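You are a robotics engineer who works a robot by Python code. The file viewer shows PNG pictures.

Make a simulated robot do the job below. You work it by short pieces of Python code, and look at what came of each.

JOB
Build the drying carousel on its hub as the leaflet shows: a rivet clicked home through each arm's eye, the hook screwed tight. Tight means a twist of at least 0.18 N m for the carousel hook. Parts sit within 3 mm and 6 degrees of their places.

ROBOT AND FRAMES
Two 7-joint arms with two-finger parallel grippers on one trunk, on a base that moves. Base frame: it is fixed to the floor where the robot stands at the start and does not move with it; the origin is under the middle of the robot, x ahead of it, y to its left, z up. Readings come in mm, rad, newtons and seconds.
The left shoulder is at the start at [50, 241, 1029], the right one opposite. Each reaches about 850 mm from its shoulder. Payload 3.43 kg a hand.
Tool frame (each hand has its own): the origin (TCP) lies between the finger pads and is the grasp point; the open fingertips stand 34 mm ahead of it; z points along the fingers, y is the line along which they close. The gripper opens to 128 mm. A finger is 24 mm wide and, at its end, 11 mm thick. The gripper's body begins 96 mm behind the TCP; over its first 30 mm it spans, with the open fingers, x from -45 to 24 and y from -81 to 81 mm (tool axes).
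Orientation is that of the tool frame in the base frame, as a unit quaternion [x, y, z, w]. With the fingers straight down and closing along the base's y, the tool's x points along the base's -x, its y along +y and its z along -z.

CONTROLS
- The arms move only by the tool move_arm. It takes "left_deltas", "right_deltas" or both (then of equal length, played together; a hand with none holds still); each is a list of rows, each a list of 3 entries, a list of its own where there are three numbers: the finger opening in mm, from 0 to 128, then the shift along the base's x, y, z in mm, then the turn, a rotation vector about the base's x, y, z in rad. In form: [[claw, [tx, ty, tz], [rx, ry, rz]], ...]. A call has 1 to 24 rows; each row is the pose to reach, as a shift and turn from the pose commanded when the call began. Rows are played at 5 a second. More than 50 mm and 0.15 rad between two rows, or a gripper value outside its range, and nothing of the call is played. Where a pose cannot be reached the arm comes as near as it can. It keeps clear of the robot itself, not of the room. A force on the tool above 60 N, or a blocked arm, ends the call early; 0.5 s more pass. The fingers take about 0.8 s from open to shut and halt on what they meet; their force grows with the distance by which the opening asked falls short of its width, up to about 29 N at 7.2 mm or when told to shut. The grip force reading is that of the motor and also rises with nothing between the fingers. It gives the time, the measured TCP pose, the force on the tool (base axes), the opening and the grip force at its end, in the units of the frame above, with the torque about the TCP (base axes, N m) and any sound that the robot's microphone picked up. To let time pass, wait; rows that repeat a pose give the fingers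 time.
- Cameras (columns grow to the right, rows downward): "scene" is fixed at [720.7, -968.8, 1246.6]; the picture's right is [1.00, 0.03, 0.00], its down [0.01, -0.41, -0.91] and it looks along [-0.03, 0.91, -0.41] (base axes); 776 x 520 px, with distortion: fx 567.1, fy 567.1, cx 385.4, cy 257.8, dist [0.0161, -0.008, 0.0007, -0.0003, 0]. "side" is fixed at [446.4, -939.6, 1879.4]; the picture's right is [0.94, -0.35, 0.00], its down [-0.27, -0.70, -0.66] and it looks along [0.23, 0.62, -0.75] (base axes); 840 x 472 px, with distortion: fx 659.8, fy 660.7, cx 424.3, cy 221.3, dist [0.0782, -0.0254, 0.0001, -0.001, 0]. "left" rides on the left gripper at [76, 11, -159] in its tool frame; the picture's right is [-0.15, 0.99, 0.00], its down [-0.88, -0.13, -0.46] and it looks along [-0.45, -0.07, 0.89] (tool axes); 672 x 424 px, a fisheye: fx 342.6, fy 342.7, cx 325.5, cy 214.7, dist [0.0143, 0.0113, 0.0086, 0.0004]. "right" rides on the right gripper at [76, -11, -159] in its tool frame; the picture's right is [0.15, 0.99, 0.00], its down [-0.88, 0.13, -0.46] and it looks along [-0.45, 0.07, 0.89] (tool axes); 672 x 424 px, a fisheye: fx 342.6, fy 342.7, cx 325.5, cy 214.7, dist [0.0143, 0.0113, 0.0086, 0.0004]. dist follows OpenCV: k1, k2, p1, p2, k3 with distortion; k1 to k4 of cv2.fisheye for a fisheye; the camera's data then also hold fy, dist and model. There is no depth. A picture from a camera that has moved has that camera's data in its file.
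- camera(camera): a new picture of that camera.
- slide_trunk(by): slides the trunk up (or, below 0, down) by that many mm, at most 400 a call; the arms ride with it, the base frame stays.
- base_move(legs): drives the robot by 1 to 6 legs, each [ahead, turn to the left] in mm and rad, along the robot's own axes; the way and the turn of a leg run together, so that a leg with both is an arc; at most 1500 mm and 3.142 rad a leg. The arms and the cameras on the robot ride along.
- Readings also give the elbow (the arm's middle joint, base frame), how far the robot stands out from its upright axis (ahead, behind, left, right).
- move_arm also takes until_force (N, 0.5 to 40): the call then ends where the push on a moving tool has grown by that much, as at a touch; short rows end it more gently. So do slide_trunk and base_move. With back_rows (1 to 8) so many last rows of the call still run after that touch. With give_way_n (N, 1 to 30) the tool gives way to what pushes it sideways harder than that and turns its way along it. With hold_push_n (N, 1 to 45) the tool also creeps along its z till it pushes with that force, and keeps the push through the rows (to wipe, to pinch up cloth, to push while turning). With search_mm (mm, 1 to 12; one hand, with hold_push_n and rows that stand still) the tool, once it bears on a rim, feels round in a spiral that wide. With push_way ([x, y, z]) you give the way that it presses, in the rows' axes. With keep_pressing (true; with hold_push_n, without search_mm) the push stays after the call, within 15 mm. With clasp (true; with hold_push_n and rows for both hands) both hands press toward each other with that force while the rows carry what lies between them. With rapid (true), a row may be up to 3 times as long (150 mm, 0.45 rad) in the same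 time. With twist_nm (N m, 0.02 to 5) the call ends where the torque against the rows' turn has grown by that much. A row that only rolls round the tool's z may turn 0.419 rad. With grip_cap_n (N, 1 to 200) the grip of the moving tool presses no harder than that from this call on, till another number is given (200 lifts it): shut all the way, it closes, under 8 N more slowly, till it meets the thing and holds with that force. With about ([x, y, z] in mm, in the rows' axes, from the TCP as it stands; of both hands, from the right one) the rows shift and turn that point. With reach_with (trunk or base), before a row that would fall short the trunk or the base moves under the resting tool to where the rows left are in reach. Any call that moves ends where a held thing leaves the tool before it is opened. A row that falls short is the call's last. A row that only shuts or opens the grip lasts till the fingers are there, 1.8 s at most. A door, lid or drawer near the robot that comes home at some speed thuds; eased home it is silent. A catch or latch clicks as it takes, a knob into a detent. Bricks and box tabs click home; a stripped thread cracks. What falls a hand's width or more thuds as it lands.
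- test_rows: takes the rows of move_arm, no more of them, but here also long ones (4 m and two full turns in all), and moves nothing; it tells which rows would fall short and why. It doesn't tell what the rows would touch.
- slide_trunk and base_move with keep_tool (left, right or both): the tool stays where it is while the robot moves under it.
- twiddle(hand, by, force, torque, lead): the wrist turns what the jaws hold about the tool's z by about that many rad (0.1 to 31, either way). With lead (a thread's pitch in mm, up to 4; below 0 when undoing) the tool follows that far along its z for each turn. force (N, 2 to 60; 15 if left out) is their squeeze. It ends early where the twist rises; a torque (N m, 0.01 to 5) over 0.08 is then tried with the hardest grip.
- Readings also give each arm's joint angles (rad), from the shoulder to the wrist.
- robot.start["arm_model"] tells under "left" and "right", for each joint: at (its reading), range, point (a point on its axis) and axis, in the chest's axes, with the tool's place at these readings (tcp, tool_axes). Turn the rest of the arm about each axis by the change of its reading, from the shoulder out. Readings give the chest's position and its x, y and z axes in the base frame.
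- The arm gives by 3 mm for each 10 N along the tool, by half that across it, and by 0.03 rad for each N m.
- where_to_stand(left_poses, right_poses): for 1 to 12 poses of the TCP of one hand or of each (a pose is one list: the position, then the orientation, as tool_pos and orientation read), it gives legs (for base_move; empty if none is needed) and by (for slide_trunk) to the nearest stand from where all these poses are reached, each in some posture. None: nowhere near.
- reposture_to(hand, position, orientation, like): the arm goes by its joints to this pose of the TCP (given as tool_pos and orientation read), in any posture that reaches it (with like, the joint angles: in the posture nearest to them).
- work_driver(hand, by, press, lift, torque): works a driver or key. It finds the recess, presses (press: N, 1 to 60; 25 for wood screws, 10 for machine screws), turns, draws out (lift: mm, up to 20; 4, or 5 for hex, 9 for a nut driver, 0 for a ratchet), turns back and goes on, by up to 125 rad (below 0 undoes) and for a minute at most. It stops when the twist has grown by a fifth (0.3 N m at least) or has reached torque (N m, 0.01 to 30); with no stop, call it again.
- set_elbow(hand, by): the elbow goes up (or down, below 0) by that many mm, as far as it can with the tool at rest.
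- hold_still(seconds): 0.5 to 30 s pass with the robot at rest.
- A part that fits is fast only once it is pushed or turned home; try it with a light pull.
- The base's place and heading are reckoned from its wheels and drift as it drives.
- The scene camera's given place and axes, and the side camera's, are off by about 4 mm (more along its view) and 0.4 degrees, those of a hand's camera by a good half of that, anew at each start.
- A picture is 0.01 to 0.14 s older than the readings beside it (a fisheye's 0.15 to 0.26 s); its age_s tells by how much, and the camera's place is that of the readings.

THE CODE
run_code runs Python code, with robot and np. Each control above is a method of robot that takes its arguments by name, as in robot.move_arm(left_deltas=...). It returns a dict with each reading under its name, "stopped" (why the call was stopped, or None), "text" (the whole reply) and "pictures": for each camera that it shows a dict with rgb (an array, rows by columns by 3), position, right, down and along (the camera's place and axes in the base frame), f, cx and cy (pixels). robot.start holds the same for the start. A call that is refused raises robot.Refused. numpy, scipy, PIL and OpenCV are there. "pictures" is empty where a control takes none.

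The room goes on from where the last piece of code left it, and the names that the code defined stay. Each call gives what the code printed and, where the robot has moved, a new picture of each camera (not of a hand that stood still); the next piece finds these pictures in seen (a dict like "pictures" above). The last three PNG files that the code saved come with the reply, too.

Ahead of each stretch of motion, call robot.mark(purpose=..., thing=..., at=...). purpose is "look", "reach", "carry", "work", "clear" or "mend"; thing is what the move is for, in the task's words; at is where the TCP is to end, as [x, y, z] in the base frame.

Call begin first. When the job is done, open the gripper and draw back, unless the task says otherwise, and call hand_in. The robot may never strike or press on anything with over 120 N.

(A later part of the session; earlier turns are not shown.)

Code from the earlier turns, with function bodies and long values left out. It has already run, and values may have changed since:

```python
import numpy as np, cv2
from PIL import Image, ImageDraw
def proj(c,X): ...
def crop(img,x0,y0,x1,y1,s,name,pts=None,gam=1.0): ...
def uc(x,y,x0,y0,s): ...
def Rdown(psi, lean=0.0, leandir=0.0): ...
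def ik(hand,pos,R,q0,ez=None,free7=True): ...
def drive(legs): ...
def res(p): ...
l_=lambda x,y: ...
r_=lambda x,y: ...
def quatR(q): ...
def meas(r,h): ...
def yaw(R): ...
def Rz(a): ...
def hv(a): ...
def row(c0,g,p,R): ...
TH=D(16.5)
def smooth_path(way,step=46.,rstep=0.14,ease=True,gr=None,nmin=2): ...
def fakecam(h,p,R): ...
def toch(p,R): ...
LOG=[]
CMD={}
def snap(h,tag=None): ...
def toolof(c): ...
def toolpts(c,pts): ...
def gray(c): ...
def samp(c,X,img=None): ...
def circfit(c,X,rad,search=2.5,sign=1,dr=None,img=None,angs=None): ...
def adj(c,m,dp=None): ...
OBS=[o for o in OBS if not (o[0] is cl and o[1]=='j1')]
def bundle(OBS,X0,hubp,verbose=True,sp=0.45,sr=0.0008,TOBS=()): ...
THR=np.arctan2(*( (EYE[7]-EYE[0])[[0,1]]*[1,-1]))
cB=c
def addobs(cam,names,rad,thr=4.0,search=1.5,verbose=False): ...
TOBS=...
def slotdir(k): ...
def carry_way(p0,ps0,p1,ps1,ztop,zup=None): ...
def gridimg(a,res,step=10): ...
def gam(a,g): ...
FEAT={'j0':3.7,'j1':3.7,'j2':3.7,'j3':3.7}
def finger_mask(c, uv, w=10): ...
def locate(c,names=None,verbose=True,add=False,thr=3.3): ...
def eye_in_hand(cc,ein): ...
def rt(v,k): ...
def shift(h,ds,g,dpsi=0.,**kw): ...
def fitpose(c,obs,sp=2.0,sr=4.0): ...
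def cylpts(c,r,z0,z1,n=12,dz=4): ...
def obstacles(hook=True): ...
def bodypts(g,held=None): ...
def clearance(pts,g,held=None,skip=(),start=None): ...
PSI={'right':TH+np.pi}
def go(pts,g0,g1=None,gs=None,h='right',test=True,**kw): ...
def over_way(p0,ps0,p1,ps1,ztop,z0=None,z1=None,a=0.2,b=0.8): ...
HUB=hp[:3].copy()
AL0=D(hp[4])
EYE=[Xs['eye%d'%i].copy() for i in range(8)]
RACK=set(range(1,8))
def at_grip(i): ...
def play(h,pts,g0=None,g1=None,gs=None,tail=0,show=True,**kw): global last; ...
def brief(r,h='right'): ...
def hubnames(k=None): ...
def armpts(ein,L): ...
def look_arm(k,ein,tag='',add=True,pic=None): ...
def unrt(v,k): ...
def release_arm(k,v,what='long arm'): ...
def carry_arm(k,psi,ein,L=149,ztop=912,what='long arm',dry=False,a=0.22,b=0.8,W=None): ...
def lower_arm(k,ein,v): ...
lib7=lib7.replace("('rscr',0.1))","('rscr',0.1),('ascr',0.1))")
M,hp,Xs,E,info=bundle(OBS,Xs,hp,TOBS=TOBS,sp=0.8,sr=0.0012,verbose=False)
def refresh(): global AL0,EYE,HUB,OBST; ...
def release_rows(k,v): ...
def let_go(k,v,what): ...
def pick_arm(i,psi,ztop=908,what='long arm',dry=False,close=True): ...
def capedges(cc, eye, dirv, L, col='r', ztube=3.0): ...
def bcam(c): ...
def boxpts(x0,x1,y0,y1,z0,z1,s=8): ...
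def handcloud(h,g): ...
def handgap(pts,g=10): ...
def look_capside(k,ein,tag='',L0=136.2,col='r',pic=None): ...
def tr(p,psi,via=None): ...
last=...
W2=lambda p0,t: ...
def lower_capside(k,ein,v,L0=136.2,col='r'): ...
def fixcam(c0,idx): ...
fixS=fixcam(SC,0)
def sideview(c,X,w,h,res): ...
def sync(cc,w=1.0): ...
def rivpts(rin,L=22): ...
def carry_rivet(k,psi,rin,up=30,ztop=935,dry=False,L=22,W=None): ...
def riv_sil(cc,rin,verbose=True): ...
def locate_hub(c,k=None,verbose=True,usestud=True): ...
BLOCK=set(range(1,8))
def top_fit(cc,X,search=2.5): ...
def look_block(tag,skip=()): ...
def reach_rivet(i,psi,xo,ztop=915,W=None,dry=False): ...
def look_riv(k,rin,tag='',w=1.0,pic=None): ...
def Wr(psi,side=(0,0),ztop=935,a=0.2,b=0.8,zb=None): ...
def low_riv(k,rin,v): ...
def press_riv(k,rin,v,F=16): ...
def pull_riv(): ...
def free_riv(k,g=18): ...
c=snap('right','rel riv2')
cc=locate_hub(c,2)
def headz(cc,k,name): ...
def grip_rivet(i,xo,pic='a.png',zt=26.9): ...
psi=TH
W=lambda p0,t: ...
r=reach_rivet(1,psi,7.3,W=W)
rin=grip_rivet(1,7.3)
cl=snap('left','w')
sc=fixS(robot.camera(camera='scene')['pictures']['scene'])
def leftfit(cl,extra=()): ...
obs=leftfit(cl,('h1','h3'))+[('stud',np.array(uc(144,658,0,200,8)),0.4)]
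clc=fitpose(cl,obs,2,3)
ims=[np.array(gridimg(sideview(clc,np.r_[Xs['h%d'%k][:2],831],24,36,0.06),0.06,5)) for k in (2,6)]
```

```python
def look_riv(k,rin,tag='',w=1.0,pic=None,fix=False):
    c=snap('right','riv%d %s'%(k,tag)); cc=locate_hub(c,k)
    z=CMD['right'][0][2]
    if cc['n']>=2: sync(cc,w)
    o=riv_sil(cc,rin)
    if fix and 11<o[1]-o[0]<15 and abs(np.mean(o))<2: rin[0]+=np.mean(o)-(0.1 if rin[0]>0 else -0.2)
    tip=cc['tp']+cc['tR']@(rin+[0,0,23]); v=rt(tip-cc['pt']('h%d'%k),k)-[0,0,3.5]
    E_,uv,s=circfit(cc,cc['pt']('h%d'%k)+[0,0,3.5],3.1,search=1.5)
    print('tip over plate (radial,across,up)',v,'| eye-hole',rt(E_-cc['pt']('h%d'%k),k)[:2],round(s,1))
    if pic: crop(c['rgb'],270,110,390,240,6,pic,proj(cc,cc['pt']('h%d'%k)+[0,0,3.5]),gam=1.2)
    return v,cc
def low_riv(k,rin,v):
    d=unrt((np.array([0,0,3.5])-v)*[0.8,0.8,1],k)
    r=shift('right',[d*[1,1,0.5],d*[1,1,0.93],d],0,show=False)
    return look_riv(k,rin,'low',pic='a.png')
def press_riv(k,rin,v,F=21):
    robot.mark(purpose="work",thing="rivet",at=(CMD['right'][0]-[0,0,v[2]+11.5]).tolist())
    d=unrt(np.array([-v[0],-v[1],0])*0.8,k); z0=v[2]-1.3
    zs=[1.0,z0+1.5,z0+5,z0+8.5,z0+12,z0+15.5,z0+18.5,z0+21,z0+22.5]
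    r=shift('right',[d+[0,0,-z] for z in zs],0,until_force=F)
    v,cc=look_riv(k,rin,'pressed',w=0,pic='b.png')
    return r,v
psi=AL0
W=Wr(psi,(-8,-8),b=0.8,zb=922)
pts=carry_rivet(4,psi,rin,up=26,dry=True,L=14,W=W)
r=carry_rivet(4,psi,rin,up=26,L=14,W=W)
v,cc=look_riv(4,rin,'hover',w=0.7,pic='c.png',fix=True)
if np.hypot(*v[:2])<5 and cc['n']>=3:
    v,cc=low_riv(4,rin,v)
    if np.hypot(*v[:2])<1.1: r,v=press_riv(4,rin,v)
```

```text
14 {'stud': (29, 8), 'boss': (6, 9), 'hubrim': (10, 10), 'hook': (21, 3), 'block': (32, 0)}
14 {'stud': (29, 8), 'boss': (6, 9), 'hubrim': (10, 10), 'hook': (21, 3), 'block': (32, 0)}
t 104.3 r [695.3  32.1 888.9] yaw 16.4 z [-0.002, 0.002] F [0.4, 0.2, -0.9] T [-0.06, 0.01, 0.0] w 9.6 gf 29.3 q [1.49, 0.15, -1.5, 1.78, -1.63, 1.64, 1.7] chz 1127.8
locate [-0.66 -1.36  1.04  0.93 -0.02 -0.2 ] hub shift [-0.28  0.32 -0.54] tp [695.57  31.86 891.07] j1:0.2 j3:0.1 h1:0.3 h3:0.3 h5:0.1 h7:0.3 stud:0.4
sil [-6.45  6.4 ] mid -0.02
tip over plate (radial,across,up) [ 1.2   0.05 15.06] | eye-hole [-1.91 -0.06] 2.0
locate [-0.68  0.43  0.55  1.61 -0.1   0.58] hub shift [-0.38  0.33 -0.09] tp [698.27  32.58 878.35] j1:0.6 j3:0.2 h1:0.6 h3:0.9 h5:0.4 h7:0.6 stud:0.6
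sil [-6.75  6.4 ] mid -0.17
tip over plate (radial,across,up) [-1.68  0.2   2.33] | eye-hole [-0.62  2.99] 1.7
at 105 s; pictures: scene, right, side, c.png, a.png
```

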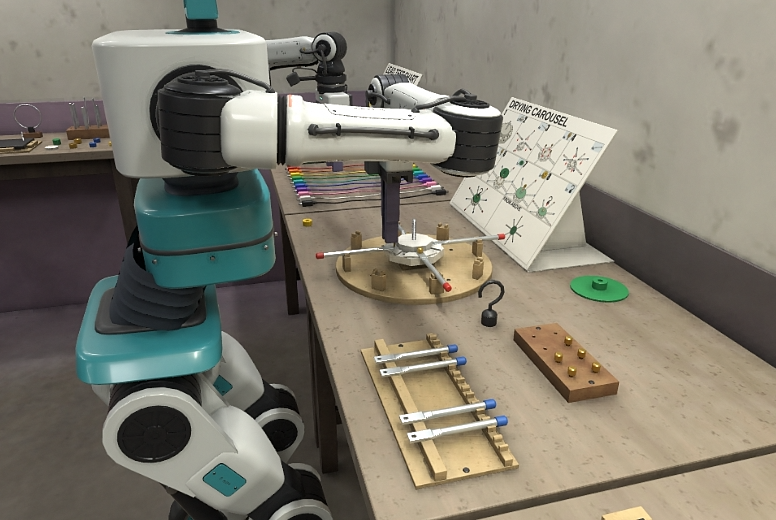

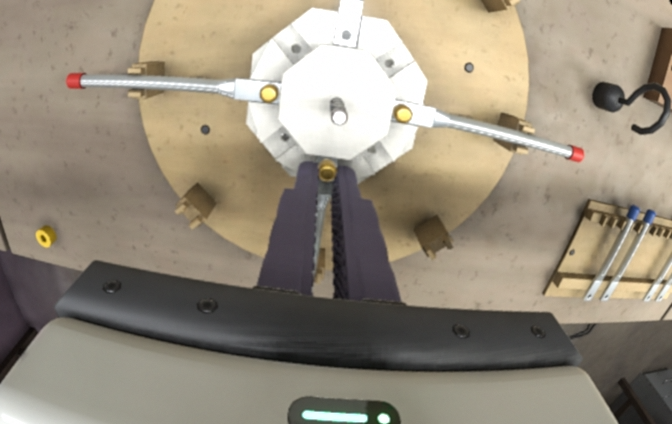

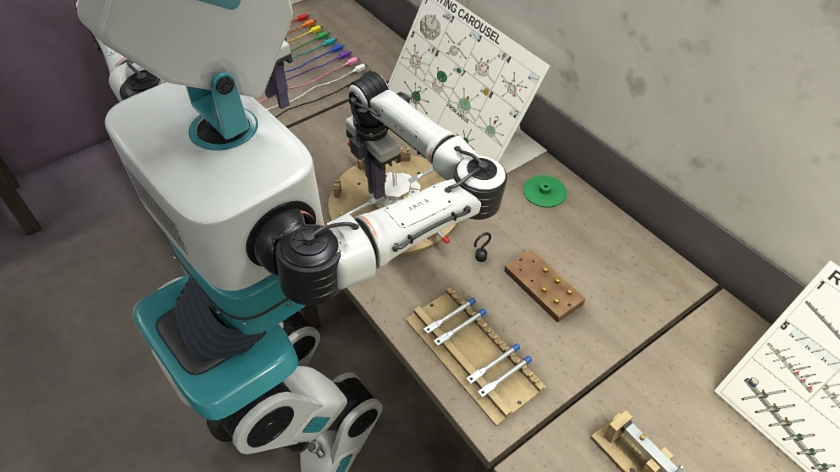

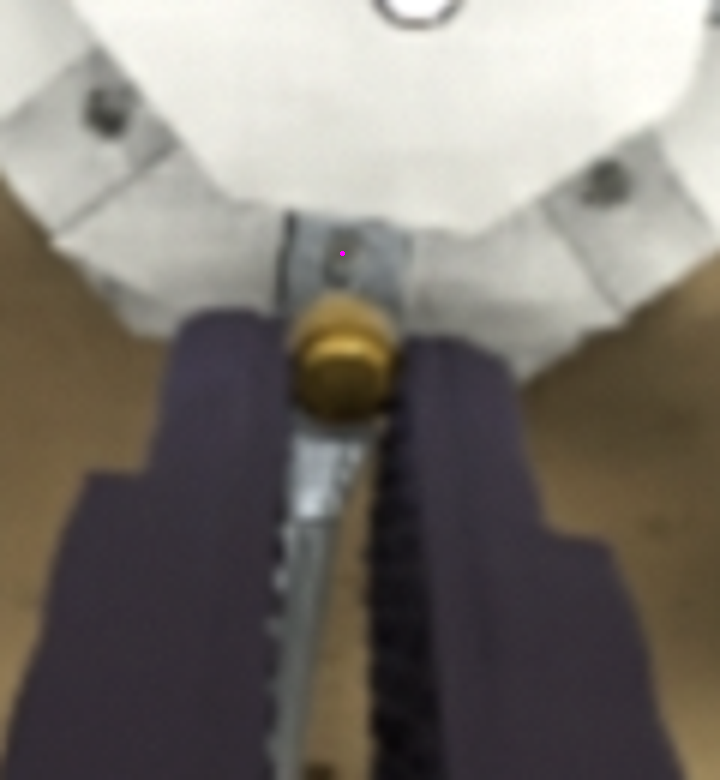

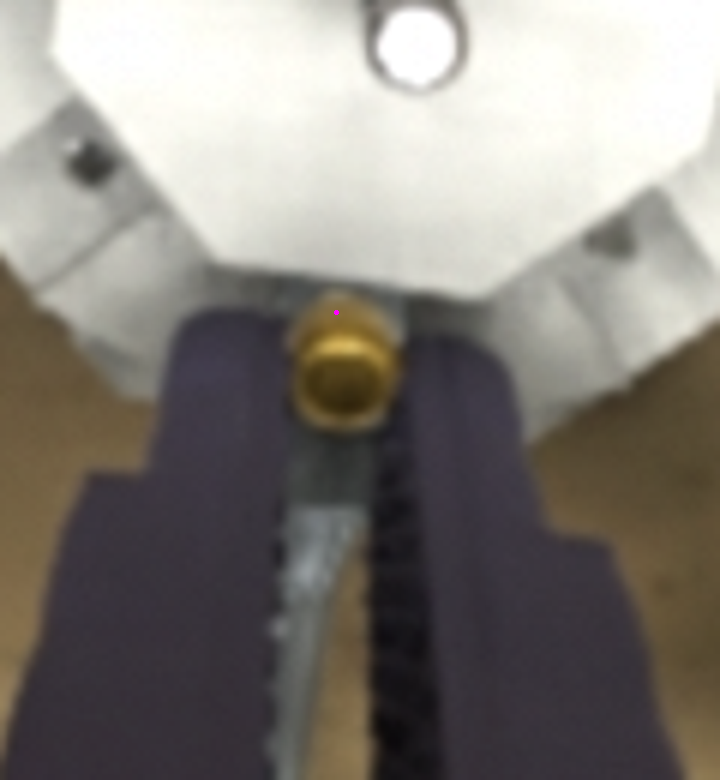

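```python
print(last['text'][:0]); brief(last)
d=unrt(np.array([1.6,-0.15,0.0]),4)
r=shift('right',[d,d],0)
v,cc=look_riv(4,rin,'low',pic='a.png')
if np.hypot(*v[:2])<1.0:
    r,v=press_riv(4,rin,v+[0,0,1.3])
```

```text
t 105.2 r [698.9  31.3 876. ] yaw 16.4 z [-0.002, 0.002] F [-0.3, -0.9, -0.3] T [0.0, -0.03, 0.03] w 9.6 gf 29.0 q [1.48, 0.15, -1.52, 1.77, -1.66, 1.62, 1.69] chz 1127.8
t 105.9 r [696.8  31.8 876.7] yaw 16.4 z [-0.002, 0.002] F [-0.4, -0.2, -0.9] T [0.01, 0.0, 0.01] w 9.6 gf 29.1 q [1.48, 0.15, -1.52, 1.77, -1.66, 1.62, 1.69] chz 1127.8
locate [ 0.04 -0.58 -0.04  1.21 -0.12  0.23] hub shift [-0.28  0.44 -5.39] tp [696.82  32.39 877.37] j1:0.3 j3:0.0 h1:0.3 h3:0.6 h5:0.4 h7:0.7 stud:0.4
sil [-6.65  6.35] mid -0.15
tip over plate (radial,across,up) [-0.09  0.24  1.35] | eye-hole [-1.39 -1.28] 1.5
t 107.9 r [696.8  30.7 860.4] yaw 16.6 z [0.003, 0.005] F [-2.3, -4.4, 18.7] T [-0.13, -0.1, -0.03] w 9.6 gf 28.9 q [1.45, 0.15, -1.55, 1.77, -1.69, 1.6, 1.69] chz 1127.5
   >> heard: snap
locate [-0.91 -0.23 -0.02  0.05  0.34  0.4 ] hub shift [-1.34 -0.09  2.27] tp [695.46  32.37 861.55] j1:0.1 j3:0.2 h1:0.8 h3:0.4 h5:0.6 h7:1.0
sil [-6.75  4.8 ] mid -0.97
tip over plate (radial,across,up) [ -0.2   -0.61 -14.43] | eye-hole [-0.36 -1.99] 1.3
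at 108 s; pictures: scene, right, side, a.png, b.png
```

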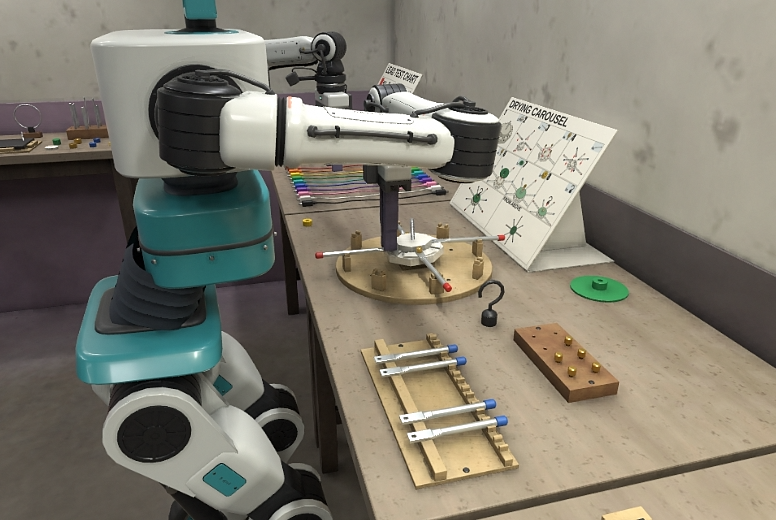

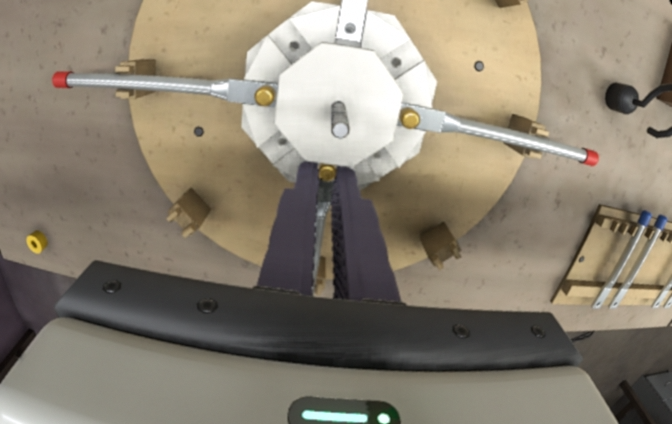

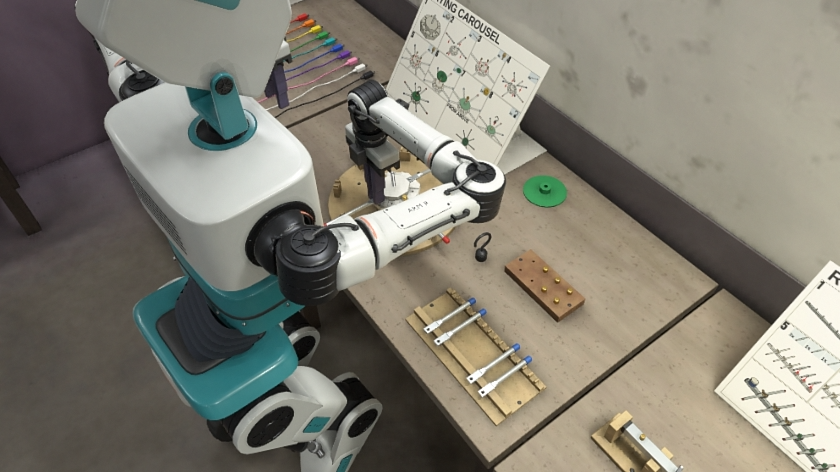

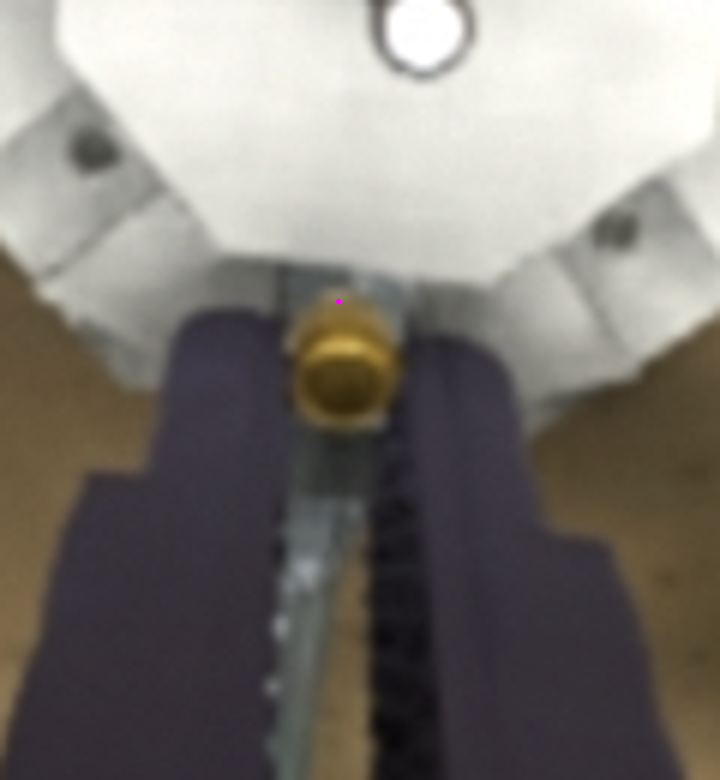

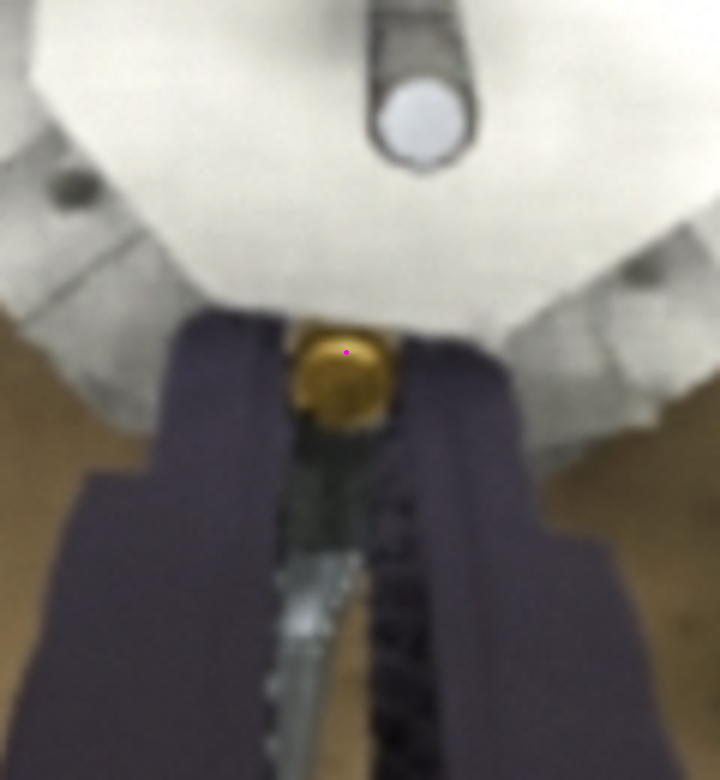

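```python
def pull_riv(extra=3.6):
    F=last['right_wrist_force'][2]; up=F/1.85+extra
    r=shift('right',[[0,0,up*0.55],[0,0,up],[0,0,up]],0)
    return r['right_wrist_force'][2]
def free_riv(k,g=18,back=1.8):
    robot.mark(purpose="clear",thing="rivet",at=(np.array(last['right_tool_pos'])+[0,0,24]).tolist())
    p=np.array(last['right_tool_pos'])
    r=shift('right',[[0,0,-back],[0,0,-back],[0,0,8],[0,0,24]],[0,g,g,g])
    c=snap('right','rel riv%d'%k)
    CMD['right']=(0.5*(np.array(r['right_tool_pos'])+toolof(c)[0]),CMD['right'][1])
f=pull_riv()
v,cc=look_riv(4,rin,'pull',w=0)
free_riv(4)
psi=TH
W=lambda p0,t:[[*p0,PSI['right']],[p0[0]-2,p0[1]-6,912,PSI['right']],[*(p0+0.25*(t-p0))[:2]+[-14,-14],922,psi],[*(p0+0.78*(t-p0))[:2],915,psi],[t[0],t[1],t[2]+16,psi],[*t,psi]]
pts=reach_rivet(5,psi,-7.3,W=W,dry=True)
```

```text
t 108.7 r [697.7  32.4 866.2] yaw 16.4 z [-0.002, -0.0] F [1.5, 0.2, -3.2] T [-0.02, -0.02, 0.02] w 9.6 gf 29.6 q [1.46, 0.15, -1.54, 1.77, -1.68, 1.61, 1.69] chz 1126.9
locate [-1.27 -0.22 -1.13  1.96 -0.49  0.1 ] hub shift [ 0.16  0.37 -0.6 ] tp [697.23  32.53 864.54] j1:0.3 j3:0.1 h1:0.3 h3:0.4 h5:0.4 h7:0.2 stud:3.1
sil [-7.05  5.3 ] mid -0.87
tip over plate (radial,across,up) [ -0.17  -0.14 -11.47] | eye-hole [-2.02 -2.37] 1.8
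t 110.3 r [695.7  29.3 890.4] yaw 16.3 z [0.002, 0.0] F [0.5, -0.2, 0.3] T [-0.01, -0.01, 0.01] w 17.8 gf 0.2 q [1.5, 0.15, -1.5, 1.78, -1.63, 1.64, 1.7] chz 1127.1
12 {'stud': (33, 1), 'boss': (25, 0), 'hubrim': (36, 0), 'hook': (20, 7), 'block': (10, 11)}
at 110 s; pictures: scene, right, side
```

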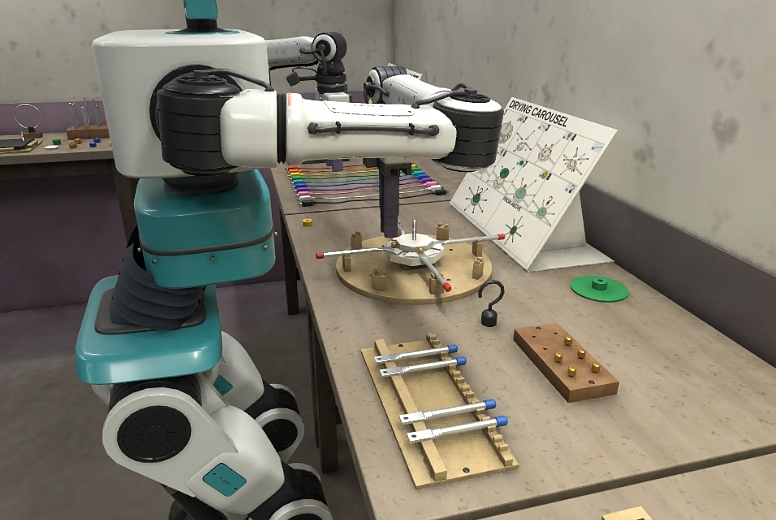

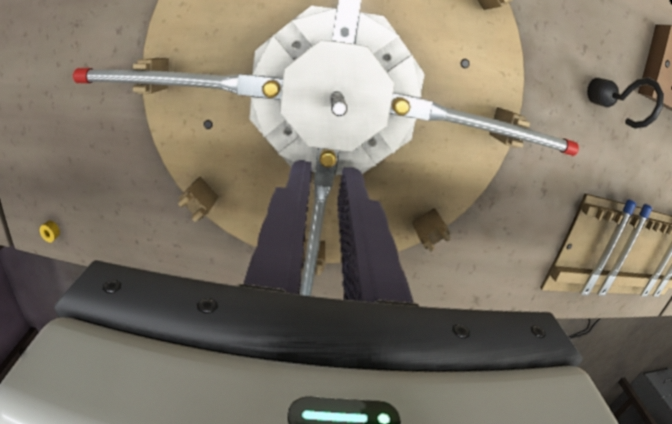

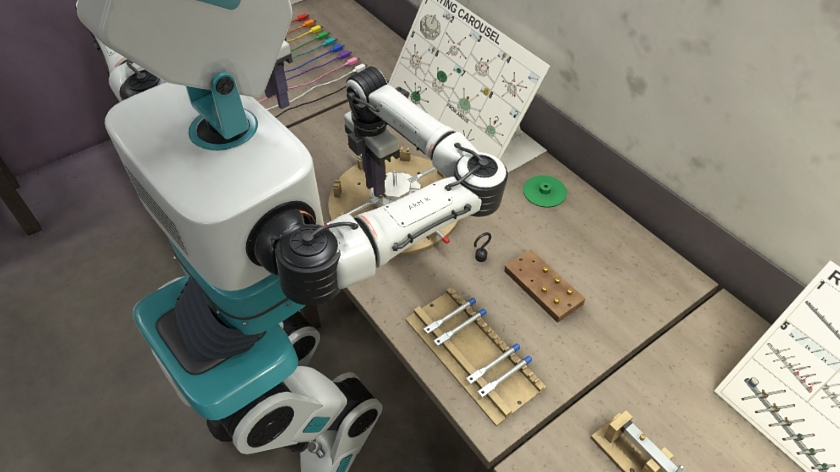

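```python
c=LOG[-1]; cc=locate_hub(c,4)
E_,uv,s=circfit(cc,cc['pt']('h0')+[0,0,4],3.1,search=2); print('eye0',rt(E_-cc['pt']('h0'),0),s)
crop(c['rgb'],280,0,400,120,6,'b.png',proj(cc,[cc['pt']('h0')+[0,0,4]]),gam=1.6)
r=reach_rivet(5,psi,-7.0,W=W)
rin=grip_rivet(5,-7.0)
```

```text
locate [-0.67  0.7  -6.42  1.44 -0.07 -0.22] hub shift [-0.05  0.15 13.22] tp [695.77  31.43 885.85] j1:0.3 j3:0.2 h1:0.2 h3:1.2 h5:0.2 h7:0.2 stud:0.6
eye0 [-0.51  0.16  4.  ] 4.796993303100135
12 {'stud': (33, 1), 'boss': (25, 0), 'hubrim': (36, 0), 'hook': (20, 7), 'block': (10, 11)}
t 113.1 r [ 968.9 -255.   854.2] yaw 16.4 z [-0.005, 0.003] F [0.8, 0.0, -0.2] T [0.01, 0.01, 0.0] w 19.7 gf 0.1 q [1.4, 0.91, -1.44, 1.47, -1.67, 1.55, 0.63] chz 1131.0
locate dp [-2.2  -0.28 -0.57 -0.11 -0.14 -0.24] tp [ 969.69 -253.92  856.09] yaw 16.28 rscr0:0.7 rscr1:1.1 rt6:0.9 rt7:0.7
down [ -0.13  -0.81 -17.49]
t 114.4 r [ 968.5 -256.1  837.3] yaw 16.4 z [-0.002, 0.002] F [0.5, -1.0, 0.2] T [-0.03, -0.02, 0.04] w 9.8 gf 28.3 q [1.36, 0.9, -1.45, 1.47, -1.69, 1.52, 0.63] chz 1131.0
locate dp [-1.3  -0.22  0.78  0.03 -0.04  0.12] tp [ 968.88 -254.09  840.28] yaw 16.27 rscr1:1.6 rt6:0.6 rt7:0.4
by map [-7.05  1.96 27.88] by top [-14.52   4.72  27.88] 1.7
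at 114 s; pictures: scene, right, side, b.png, a.png
```

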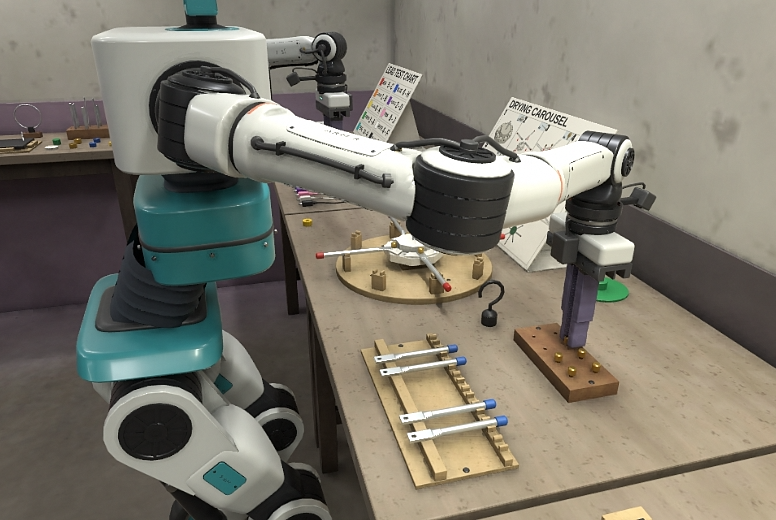

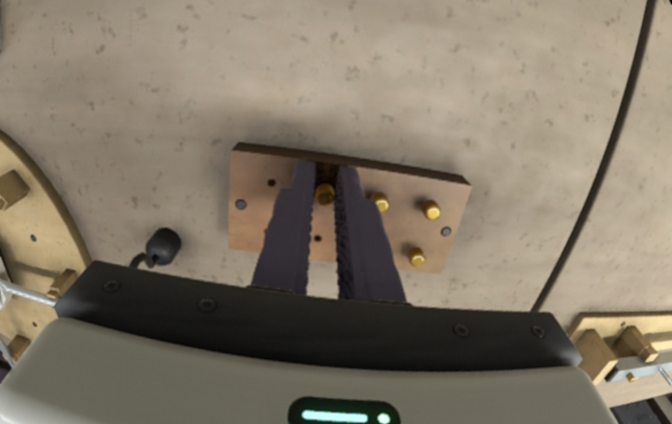

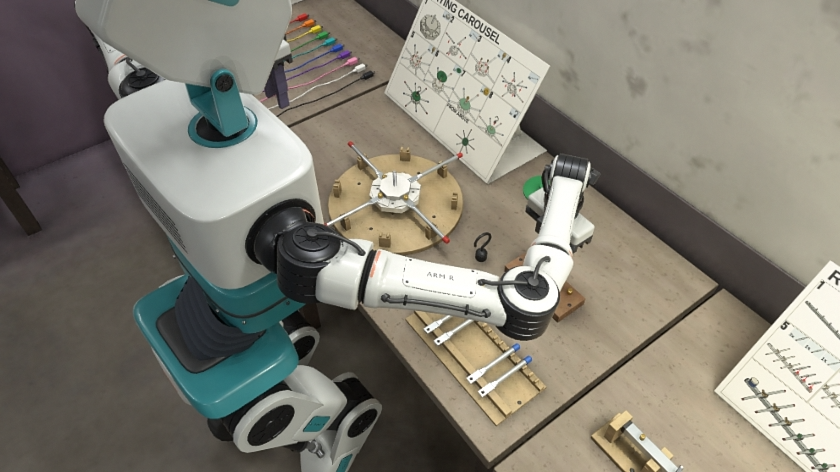

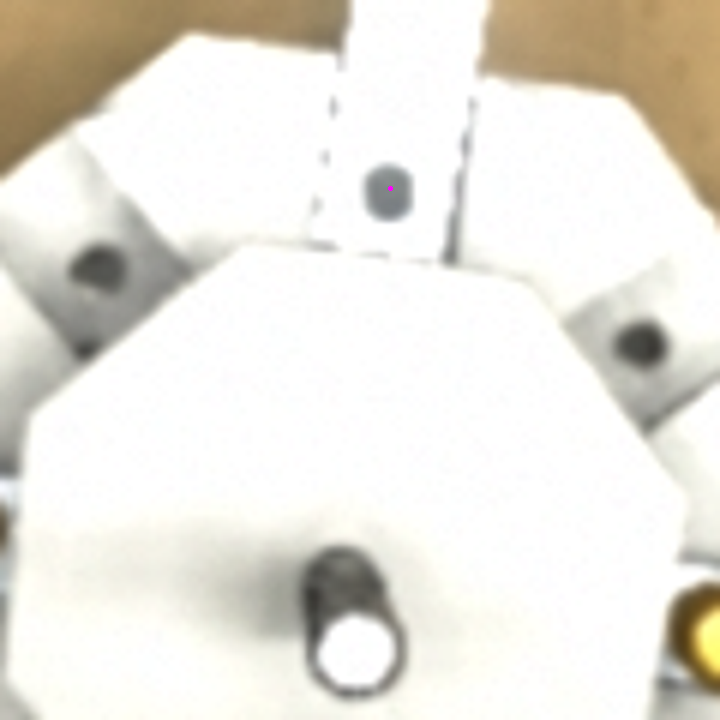

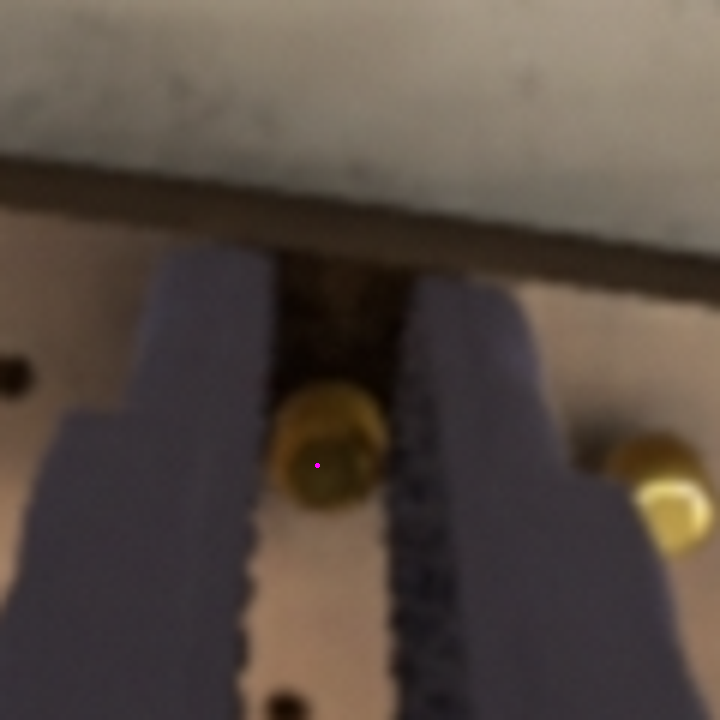

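```python
present={'over riv0':range(8),'grip riv0 b':range(1,8),'over riv4':range(1,8),'grip riv4':[1,2,3,5,6,7],'over riv1':[1,2,3,5,6,7],'grip riv1':[2,3,5,6,7],'over riv5':[2,3,5,6,7],'grip riv5':[2,3,6,7]}
tags={c.get('tag'):c for c in LOG}
Xs['bh0']=np.r_[Xs['rt0'][:2],799.]; Xs['bh4']=np.r_[Xs['rt4'][:2],799.]
for t,pr in present.items():
    c=tags[t]; cc=locate(c,['rscr0','rscr1','ascr0','ascr1']+['rt%d'%j for j in pr],verbose=False); got=[]
    for n in ['rscr0','rscr1','ascr0']+['rt%d'%j for j in pr]:
        u=proj(cc,Xs[n])
        if not(8<u[0]<664 and 8<u[1]<285) or finger_mask(c,u,8): continue
        C,uv,s=circfit(cc,Xs[n],3.7,search=2) if n[1]!='t' else circfit(cc,Xs[n],4.0,search=2,sign=-1,dr=0.6)
        if s>(3.0 if n[1]!='t' else 4.8): OBS.append((c,n,uv,0.2 if n[1]!='t' else 0.35)); got.append(n)
    print(t,got)
lib7=lib7.replace("('ascr',0.1))","('ascr',0.1),('rt',0.15))").replace("('rel','low','hover')","('rel','low','hover','over riv')"); exec(lib7)
keep=[o for o in OBS if not (str(o[0].get('tag')).startswith(('riv6','turned')))]
Xold=dict(Xs)
M2,hp2,Xs2,E,info=bundle(keep,Xs,hp,TOBS=TOBS,sp=0.9,sr=0.0012,verbose=False)
print(M2['right'],hp2)
for k in Xs2:
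    if k.startswith(('rt','rscr','j','stud','eye1','ascr')): print(k,Xs2[k],Xs2[k]-Xold[k])
for c,d in zip(info['cams'],info['dp']):
    if c.get('tag') in present: print(c['tag'],adj(c,M2['right'],d)['tp'],d[:3])
```

```text
over riv0 ['rscr0', 'ascr0', 'rt0', 'rt1', 'rt2', 'rt4']
grip riv0 b ['rscr0', 'ascr0', 'rt1', 'rt4']
over riv4 ['rscr0', 'ascr0', 'rt4', 'rt5', 'rt6']
grip riv4 ['ascr0', 'rt1']
over riv1 ['rscr0', 'rscr1', 'rt3', 'rt5', 'rt6', 'rt7']
grip riv1 ['rscr0', 'rscr1', 'rt2', 'rt3', 'rt5', 'rt6', 'rt7']
over riv5 ['rscr0', 'rscr1', 'rt6', 'rt7']
grip riv5 ['rscr0', 'rscr1', 'rt7']
[-0.21  0.37  1.48 -0.   -0.   -0.  ] [743.86  45.99 822.24  40.26  16.53]
ascr0 [ 721.11 -244.88  783.85] [ 0.1   0.3  -0.28]
ascr1 [ 794.51 -490.94  783.87] [ 0.42  0.16 -0.28]
eye1 [ 691.84 -303.76  799.94] [ 0.15  0.18 -0.22]
j0 [821.64 108.83 790.79] [-0.14  0.1  -0.15]
j1 [806.7  -31.79 790.78] [-0.    0.12 -0.15]
j2 [666.22 -16.83 790.76] [-0.01 -0.02 -0.16]
j3 [681.02 123.95 790.79] [-0.15 -0.01 -0.16]
rscr0 [ 930.67 -211.86  798.39] [0.05 0.33 0.05]
rscr1 [ 970.54 -346.54  798.4 ] [0.25 0.13 0.07]
rt0 [ 918.86 -235.55  810.59] [ 0.51  0.05 -1.81]
rt1 [ 928.66 -268.09  810.59] [ 0.68  0.06 -1.81]
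rt2 [ 938.38 -300.94  810.59] [ 0.78  0.08 -1.81]
rt3 [ 948.   -333.72  810.59] [ 0.63 -0.09 -1.81]
rt4 [ 953.23 -225.26  810.58] [ 0.61 -0.09 -1.82]
rt5 [ 963.11 -257.87  810.6 ] [ 0.45  0.06 -1.8 ]
rt6 [ 972.82 -290.71  810.6 ] [ 0.78 -0.09 -1.8 ]
rt7 [ 982.49 -323.48  810.6 ] [ 0.78 -0.   -1.8 ]
stud [743.96  45.59 881.01] [-0.05  0.08 -0.24]
over riv0 [ 920.1  -245.15  858.91] [ 0.02 -1.18 -1.58]
grip riv0 b [ 920.69 -242.58  837.26] [ 0.3  -0.27  0.55]
over riv4 [ 953.09 -219.99  860.65] [ 1.78 -0.14  1.75]
grip riv4 [ 950.32 -216.09  835.64] [ 0.49 -0.87 -1.  ]
over riv1 [ 920.81 -268.73  858.56] [0.62 0.42 1.21]
grip riv1 [ 920.55 -270.94  839.37] [-0.42 -0.06  0.19]
over riv5 [ 970.52 -253.47  856.11] [-1.37  0.17 -0.55]
grip riv5 [ 969.7  -254.19  839.11] [-0.48 -0.32 -0.39]
at 114 s; pictures: none, as the robot has not moved
```

```python
M,hp=M2,hp2; Xs.update(Xs2); refresh()
cc=bcam(tags['grip riv5']); rin=cc['tR'].T@(Xs['rt5']-cc['tp']); print(rin); rin[1]=0
CMD['right']=(np.array([969.3,-254.8,838.7]),CMD['right'][1])
def look_riv(k,rin,tag='',w=1.0,pic=None,fix=False):
    c=snap('right','riv%d %s'%(k,tag)); cc=locate_hub(c,k)
    if cc['n']>=2: sync(cc,w)
    o=riv_sil(cc,rin)
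    if fix and 11<o[1]-o[0]<15 and abs(np.mean(o))<2: rin[0]+=np.mean(o)-(0.0 if rin[0]>0 else -0.2)
    tip=cc['tp']+cc['tR']@(rin+[0,0,22.8]); v=rt(tip-cc['pt']('h%d'%k),k)-[0,0,4.9]
    print('tip over plate (radial,across,up)',v)
    if pic: crop(c['rgb'],270,110,390,240,6,pic,proj(cc,cc['pt']('h%d'%k)+[0,0,4.9]),gam=1.2)
    return v,cc
def low_riv(k,rin,v,gain=0.6):
    d=unrt((np.array([0,0,3.0])-v)*[gain,gain,1],k)
    r=shift('right',[d*[1,1,0.55],d*[1,1,0.95],d],0,show=False)
    return look_riv(k,rin,'low',pic='a.png')
def press_riv(k,rin,v,F=21):
    robot.mark(purpose="work",thing="rivet",at=(CMD['right'][0]-[0,0,v[2]+12.5]).tolist())
    d=unrt(np.array([-v[0],-v[1],0])*0.85,k); z0=v[2]-1.0
    zs=[0.4,z0+1.5,z0+5,z0+9,z0+13,z0+16.5,z0+19.5,z0+22,z0+24]
    r=shift('right',[d+[0,0,-z] for z in zs],0,until_force=F)
    v,cc=look_riv(k,rin,'pressed',w=0,pic='b.png')
    return r,v
psi=AL0
W=Wr(psi,(6,0),b=0.78,zb=920)
pts=carry_rivet(0,psi,rin,up=27,dry=True,L=14,W=W)
r=carry_rivet(0,psi,rin,up=27,L=14,W=W)
v,cc=look_riv(0,rin,'hover',w=0.6,pic='c.png',fix=True)
if np.hypot(*v[:2])<5 and cc['n']>=2:
    v,cc=low_riv(0,rin,v)
    if np.hypot(*v[:2])<1.5 and cc['n']>=2: r,v=press_riv(0,rin,v)
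```

```text
[-7.35  1.7  28.51]
14 {'stud': (32, 9), 'boss': (6, 9), 'hubrim': (11, 10), 'hook': (30, 3), 'block': (29, 0)}
14 {'stud': (32, 9), 'boss': (6, 9), 'hubrim': (11, 10), 'hook': (30, 3), 'block': (29, 0)}
t 117.5 r [789.6  59.5 892. ] yaw 16.4 z [-0.005, 0.003] F [-0.6, 0.1, 0.2] T [0.0, -0.02, 0.03] w 9.7 gf 29.4 q [1.5, 0.12, -1.49, 1.42, -1.65, 1.63, 1.37] chz 1128.7
locate [-1.04 -0.64  0.68  0.06  0.18  0.22] hub shift [0. 0. 0.] tp [789.54  60.03 891.17] j0:0.0 j1:0.1 j3:0.3
sil [-6.95  6.35] mid -0.30
tip over plate (radial,across,up) [-0.01  0.64 12.73]
locate [-1.06 -0.3   0.42 -0.03  0.07 -0.15] hub shift [0. 0. 0.] tp [789.91  58.68 882.59] j0:0.0 j1:0.1 j3:0.0
sil [-6.95  6.5 ] mid -0.22
tip over plate (radial,across,up) [-0.02 -0.77  4.14]
t 120.4 r [791.3  59.7 860.2] yaw 16.3 z [0.002, 0.002] F [2.5, -2.9, 12.2] T [-0.11, 0.02, 0.04] w 9.7 gf 29.6 q [1.46, 0.11, -1.52, 1.4, -1.69, 1.58, 1.36] chz 1128.8
   >> heard: snap
locate [-0.19  0.05  1.46  0.03  0.03  0.77] hub shift [0. 0. 0.] tp [790.31  60.44 862.5 ] j0:0.1 j1:0.1 j3:0.1
sil [-7.65  6.2 ] mid -0.72
tip over plate (radial,across,up) [  1.02   0.84 -15.97]
at 120 s; pictures: scene, right, side, c.png, a.png, b.png
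```

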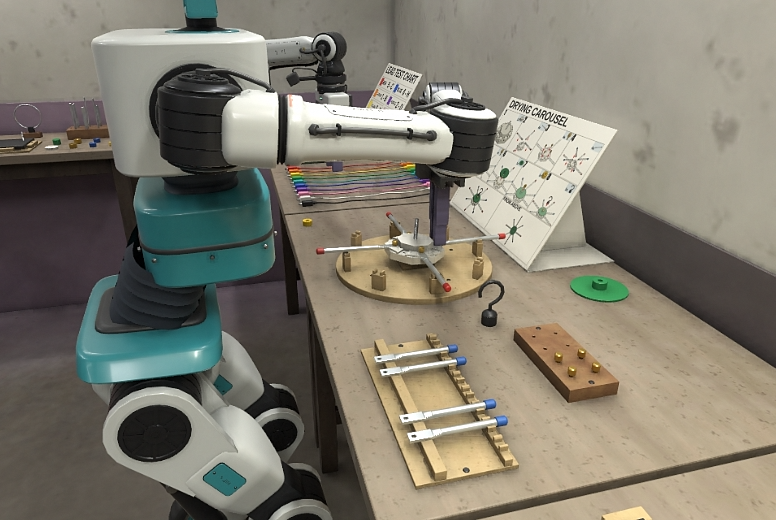

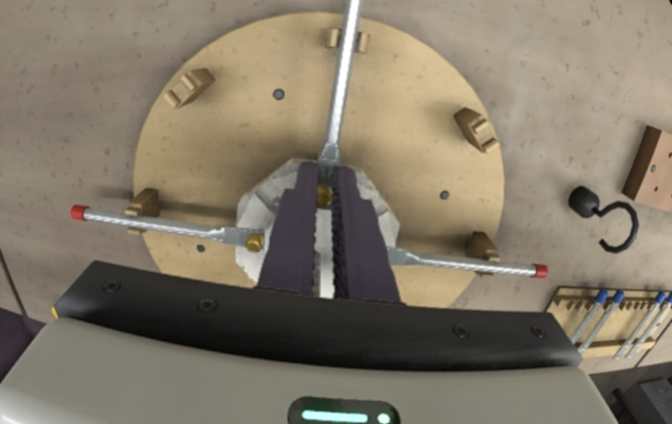

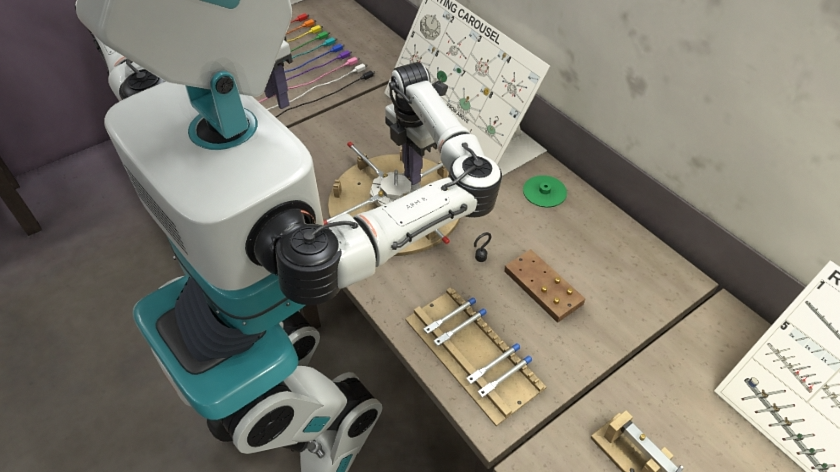

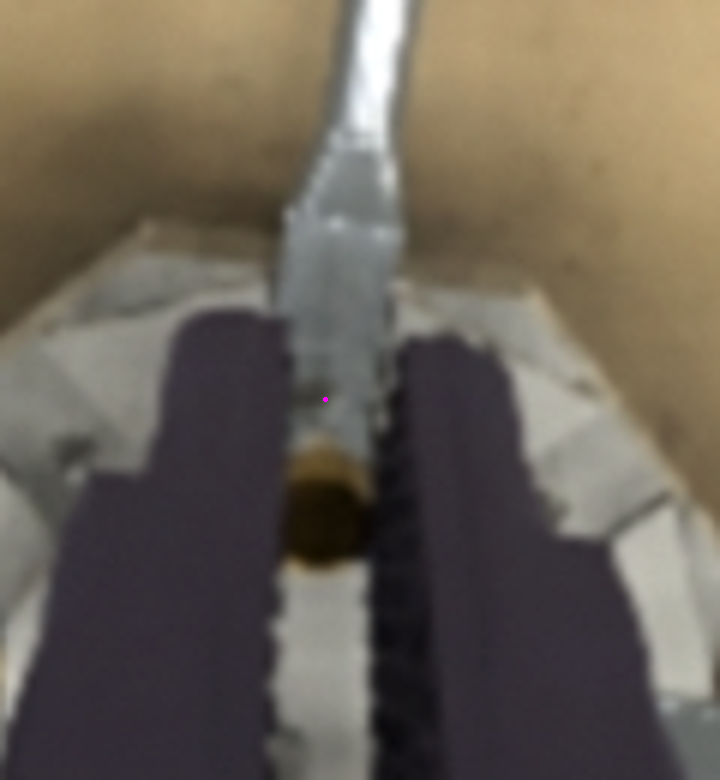

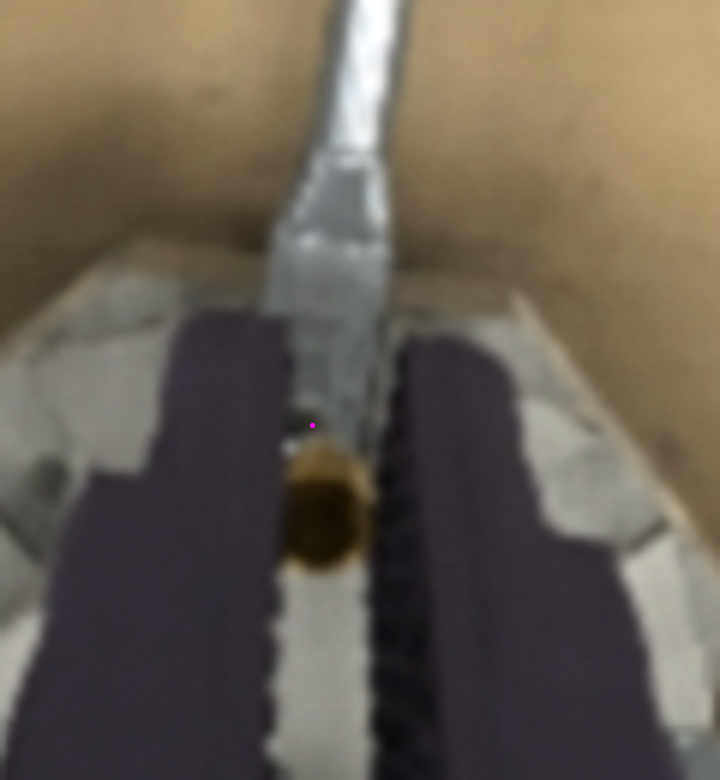

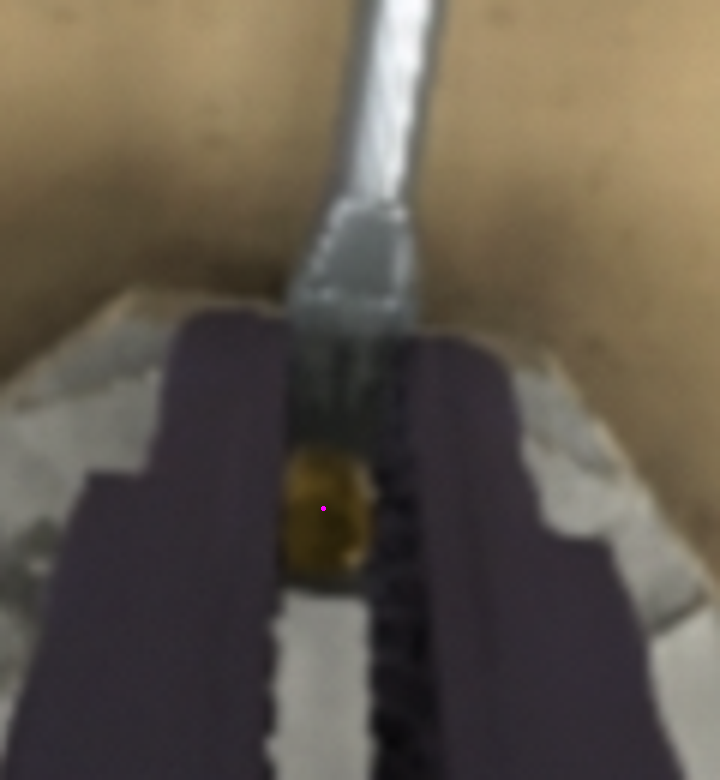

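```python
f=pull_riv(4.2)
free_riv(0)
r=pick_arm(6,THR,ztop=912,what='short arm',close=False)
c=snap('right','pre6'); cpre=c
cc=locate(c,['ascr0','ascr1']); print(cc['tR'].T@(EYE[6]-cc['tp']),[(i,np.round(capedges(cc,EYE[i],hv(THR),114,'b',3.7),1).tolist()) for i in (6,5,2,1)])
crop(c['rgb'],230,0,450,310,3,'a.png',proj(cc,[EYE[j] for j in RACK]+[Xs['ascr1']]))
```

```text
t 121.4 r [789.2  58.8 865.2] yaw 16.4 z [-0.006, 0.001] F [-2.5, -1.3, -2.4] T [-0.02, 0.04, -0.02] w 9.7 gf 28.7 q [1.46, 0.12, -1.52, 1.41, -1.68, 1.59, 1.36] chz 1128.7
t 123.1 r [790.1  59.6 891. ] yaw 16.4 z [-0.004, 0.001] F [-0.1, -0.2, 0.2] T [0.03, -0.03, -0.03] w 17.7 gf 0.2 q [1.5, 0.11, -1.49, 1.41, -1.65, 1.63, 1.36] chz 1128.7
17 {'stud': (25, 1), 'boss': (21, 0), 'hubrim': (33, 0), 'hook': (38, 5)}
t 126.8 r [ 793.1 -441.3  823.7] yaw 16.6 z [0.0, -0.002] F [-0.4, -0.1, 0.8] T [0.0, -0.04, 0.0] w 21.7 gf 0.1 q [1.29, 1.74, -1.58, 2.17, -1.7, 1.31, 0.52] chz 1131.2
locate dp [-1.   -0.41  0.13 -0.05  0.02  0.04] tp [ 792.81 -442.13  824.56] yaw 16.42 ascr0:0.1 ascr1:0.1
[-57.35  -0.8   24.64] [(6, [101.1, 115.0]), (5, [101.1, 115.0]), (2, [101.0, 114.9]), (1, [100.9, 114.9])]
at 127 s; pictures: scene, right, side, a.png
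```

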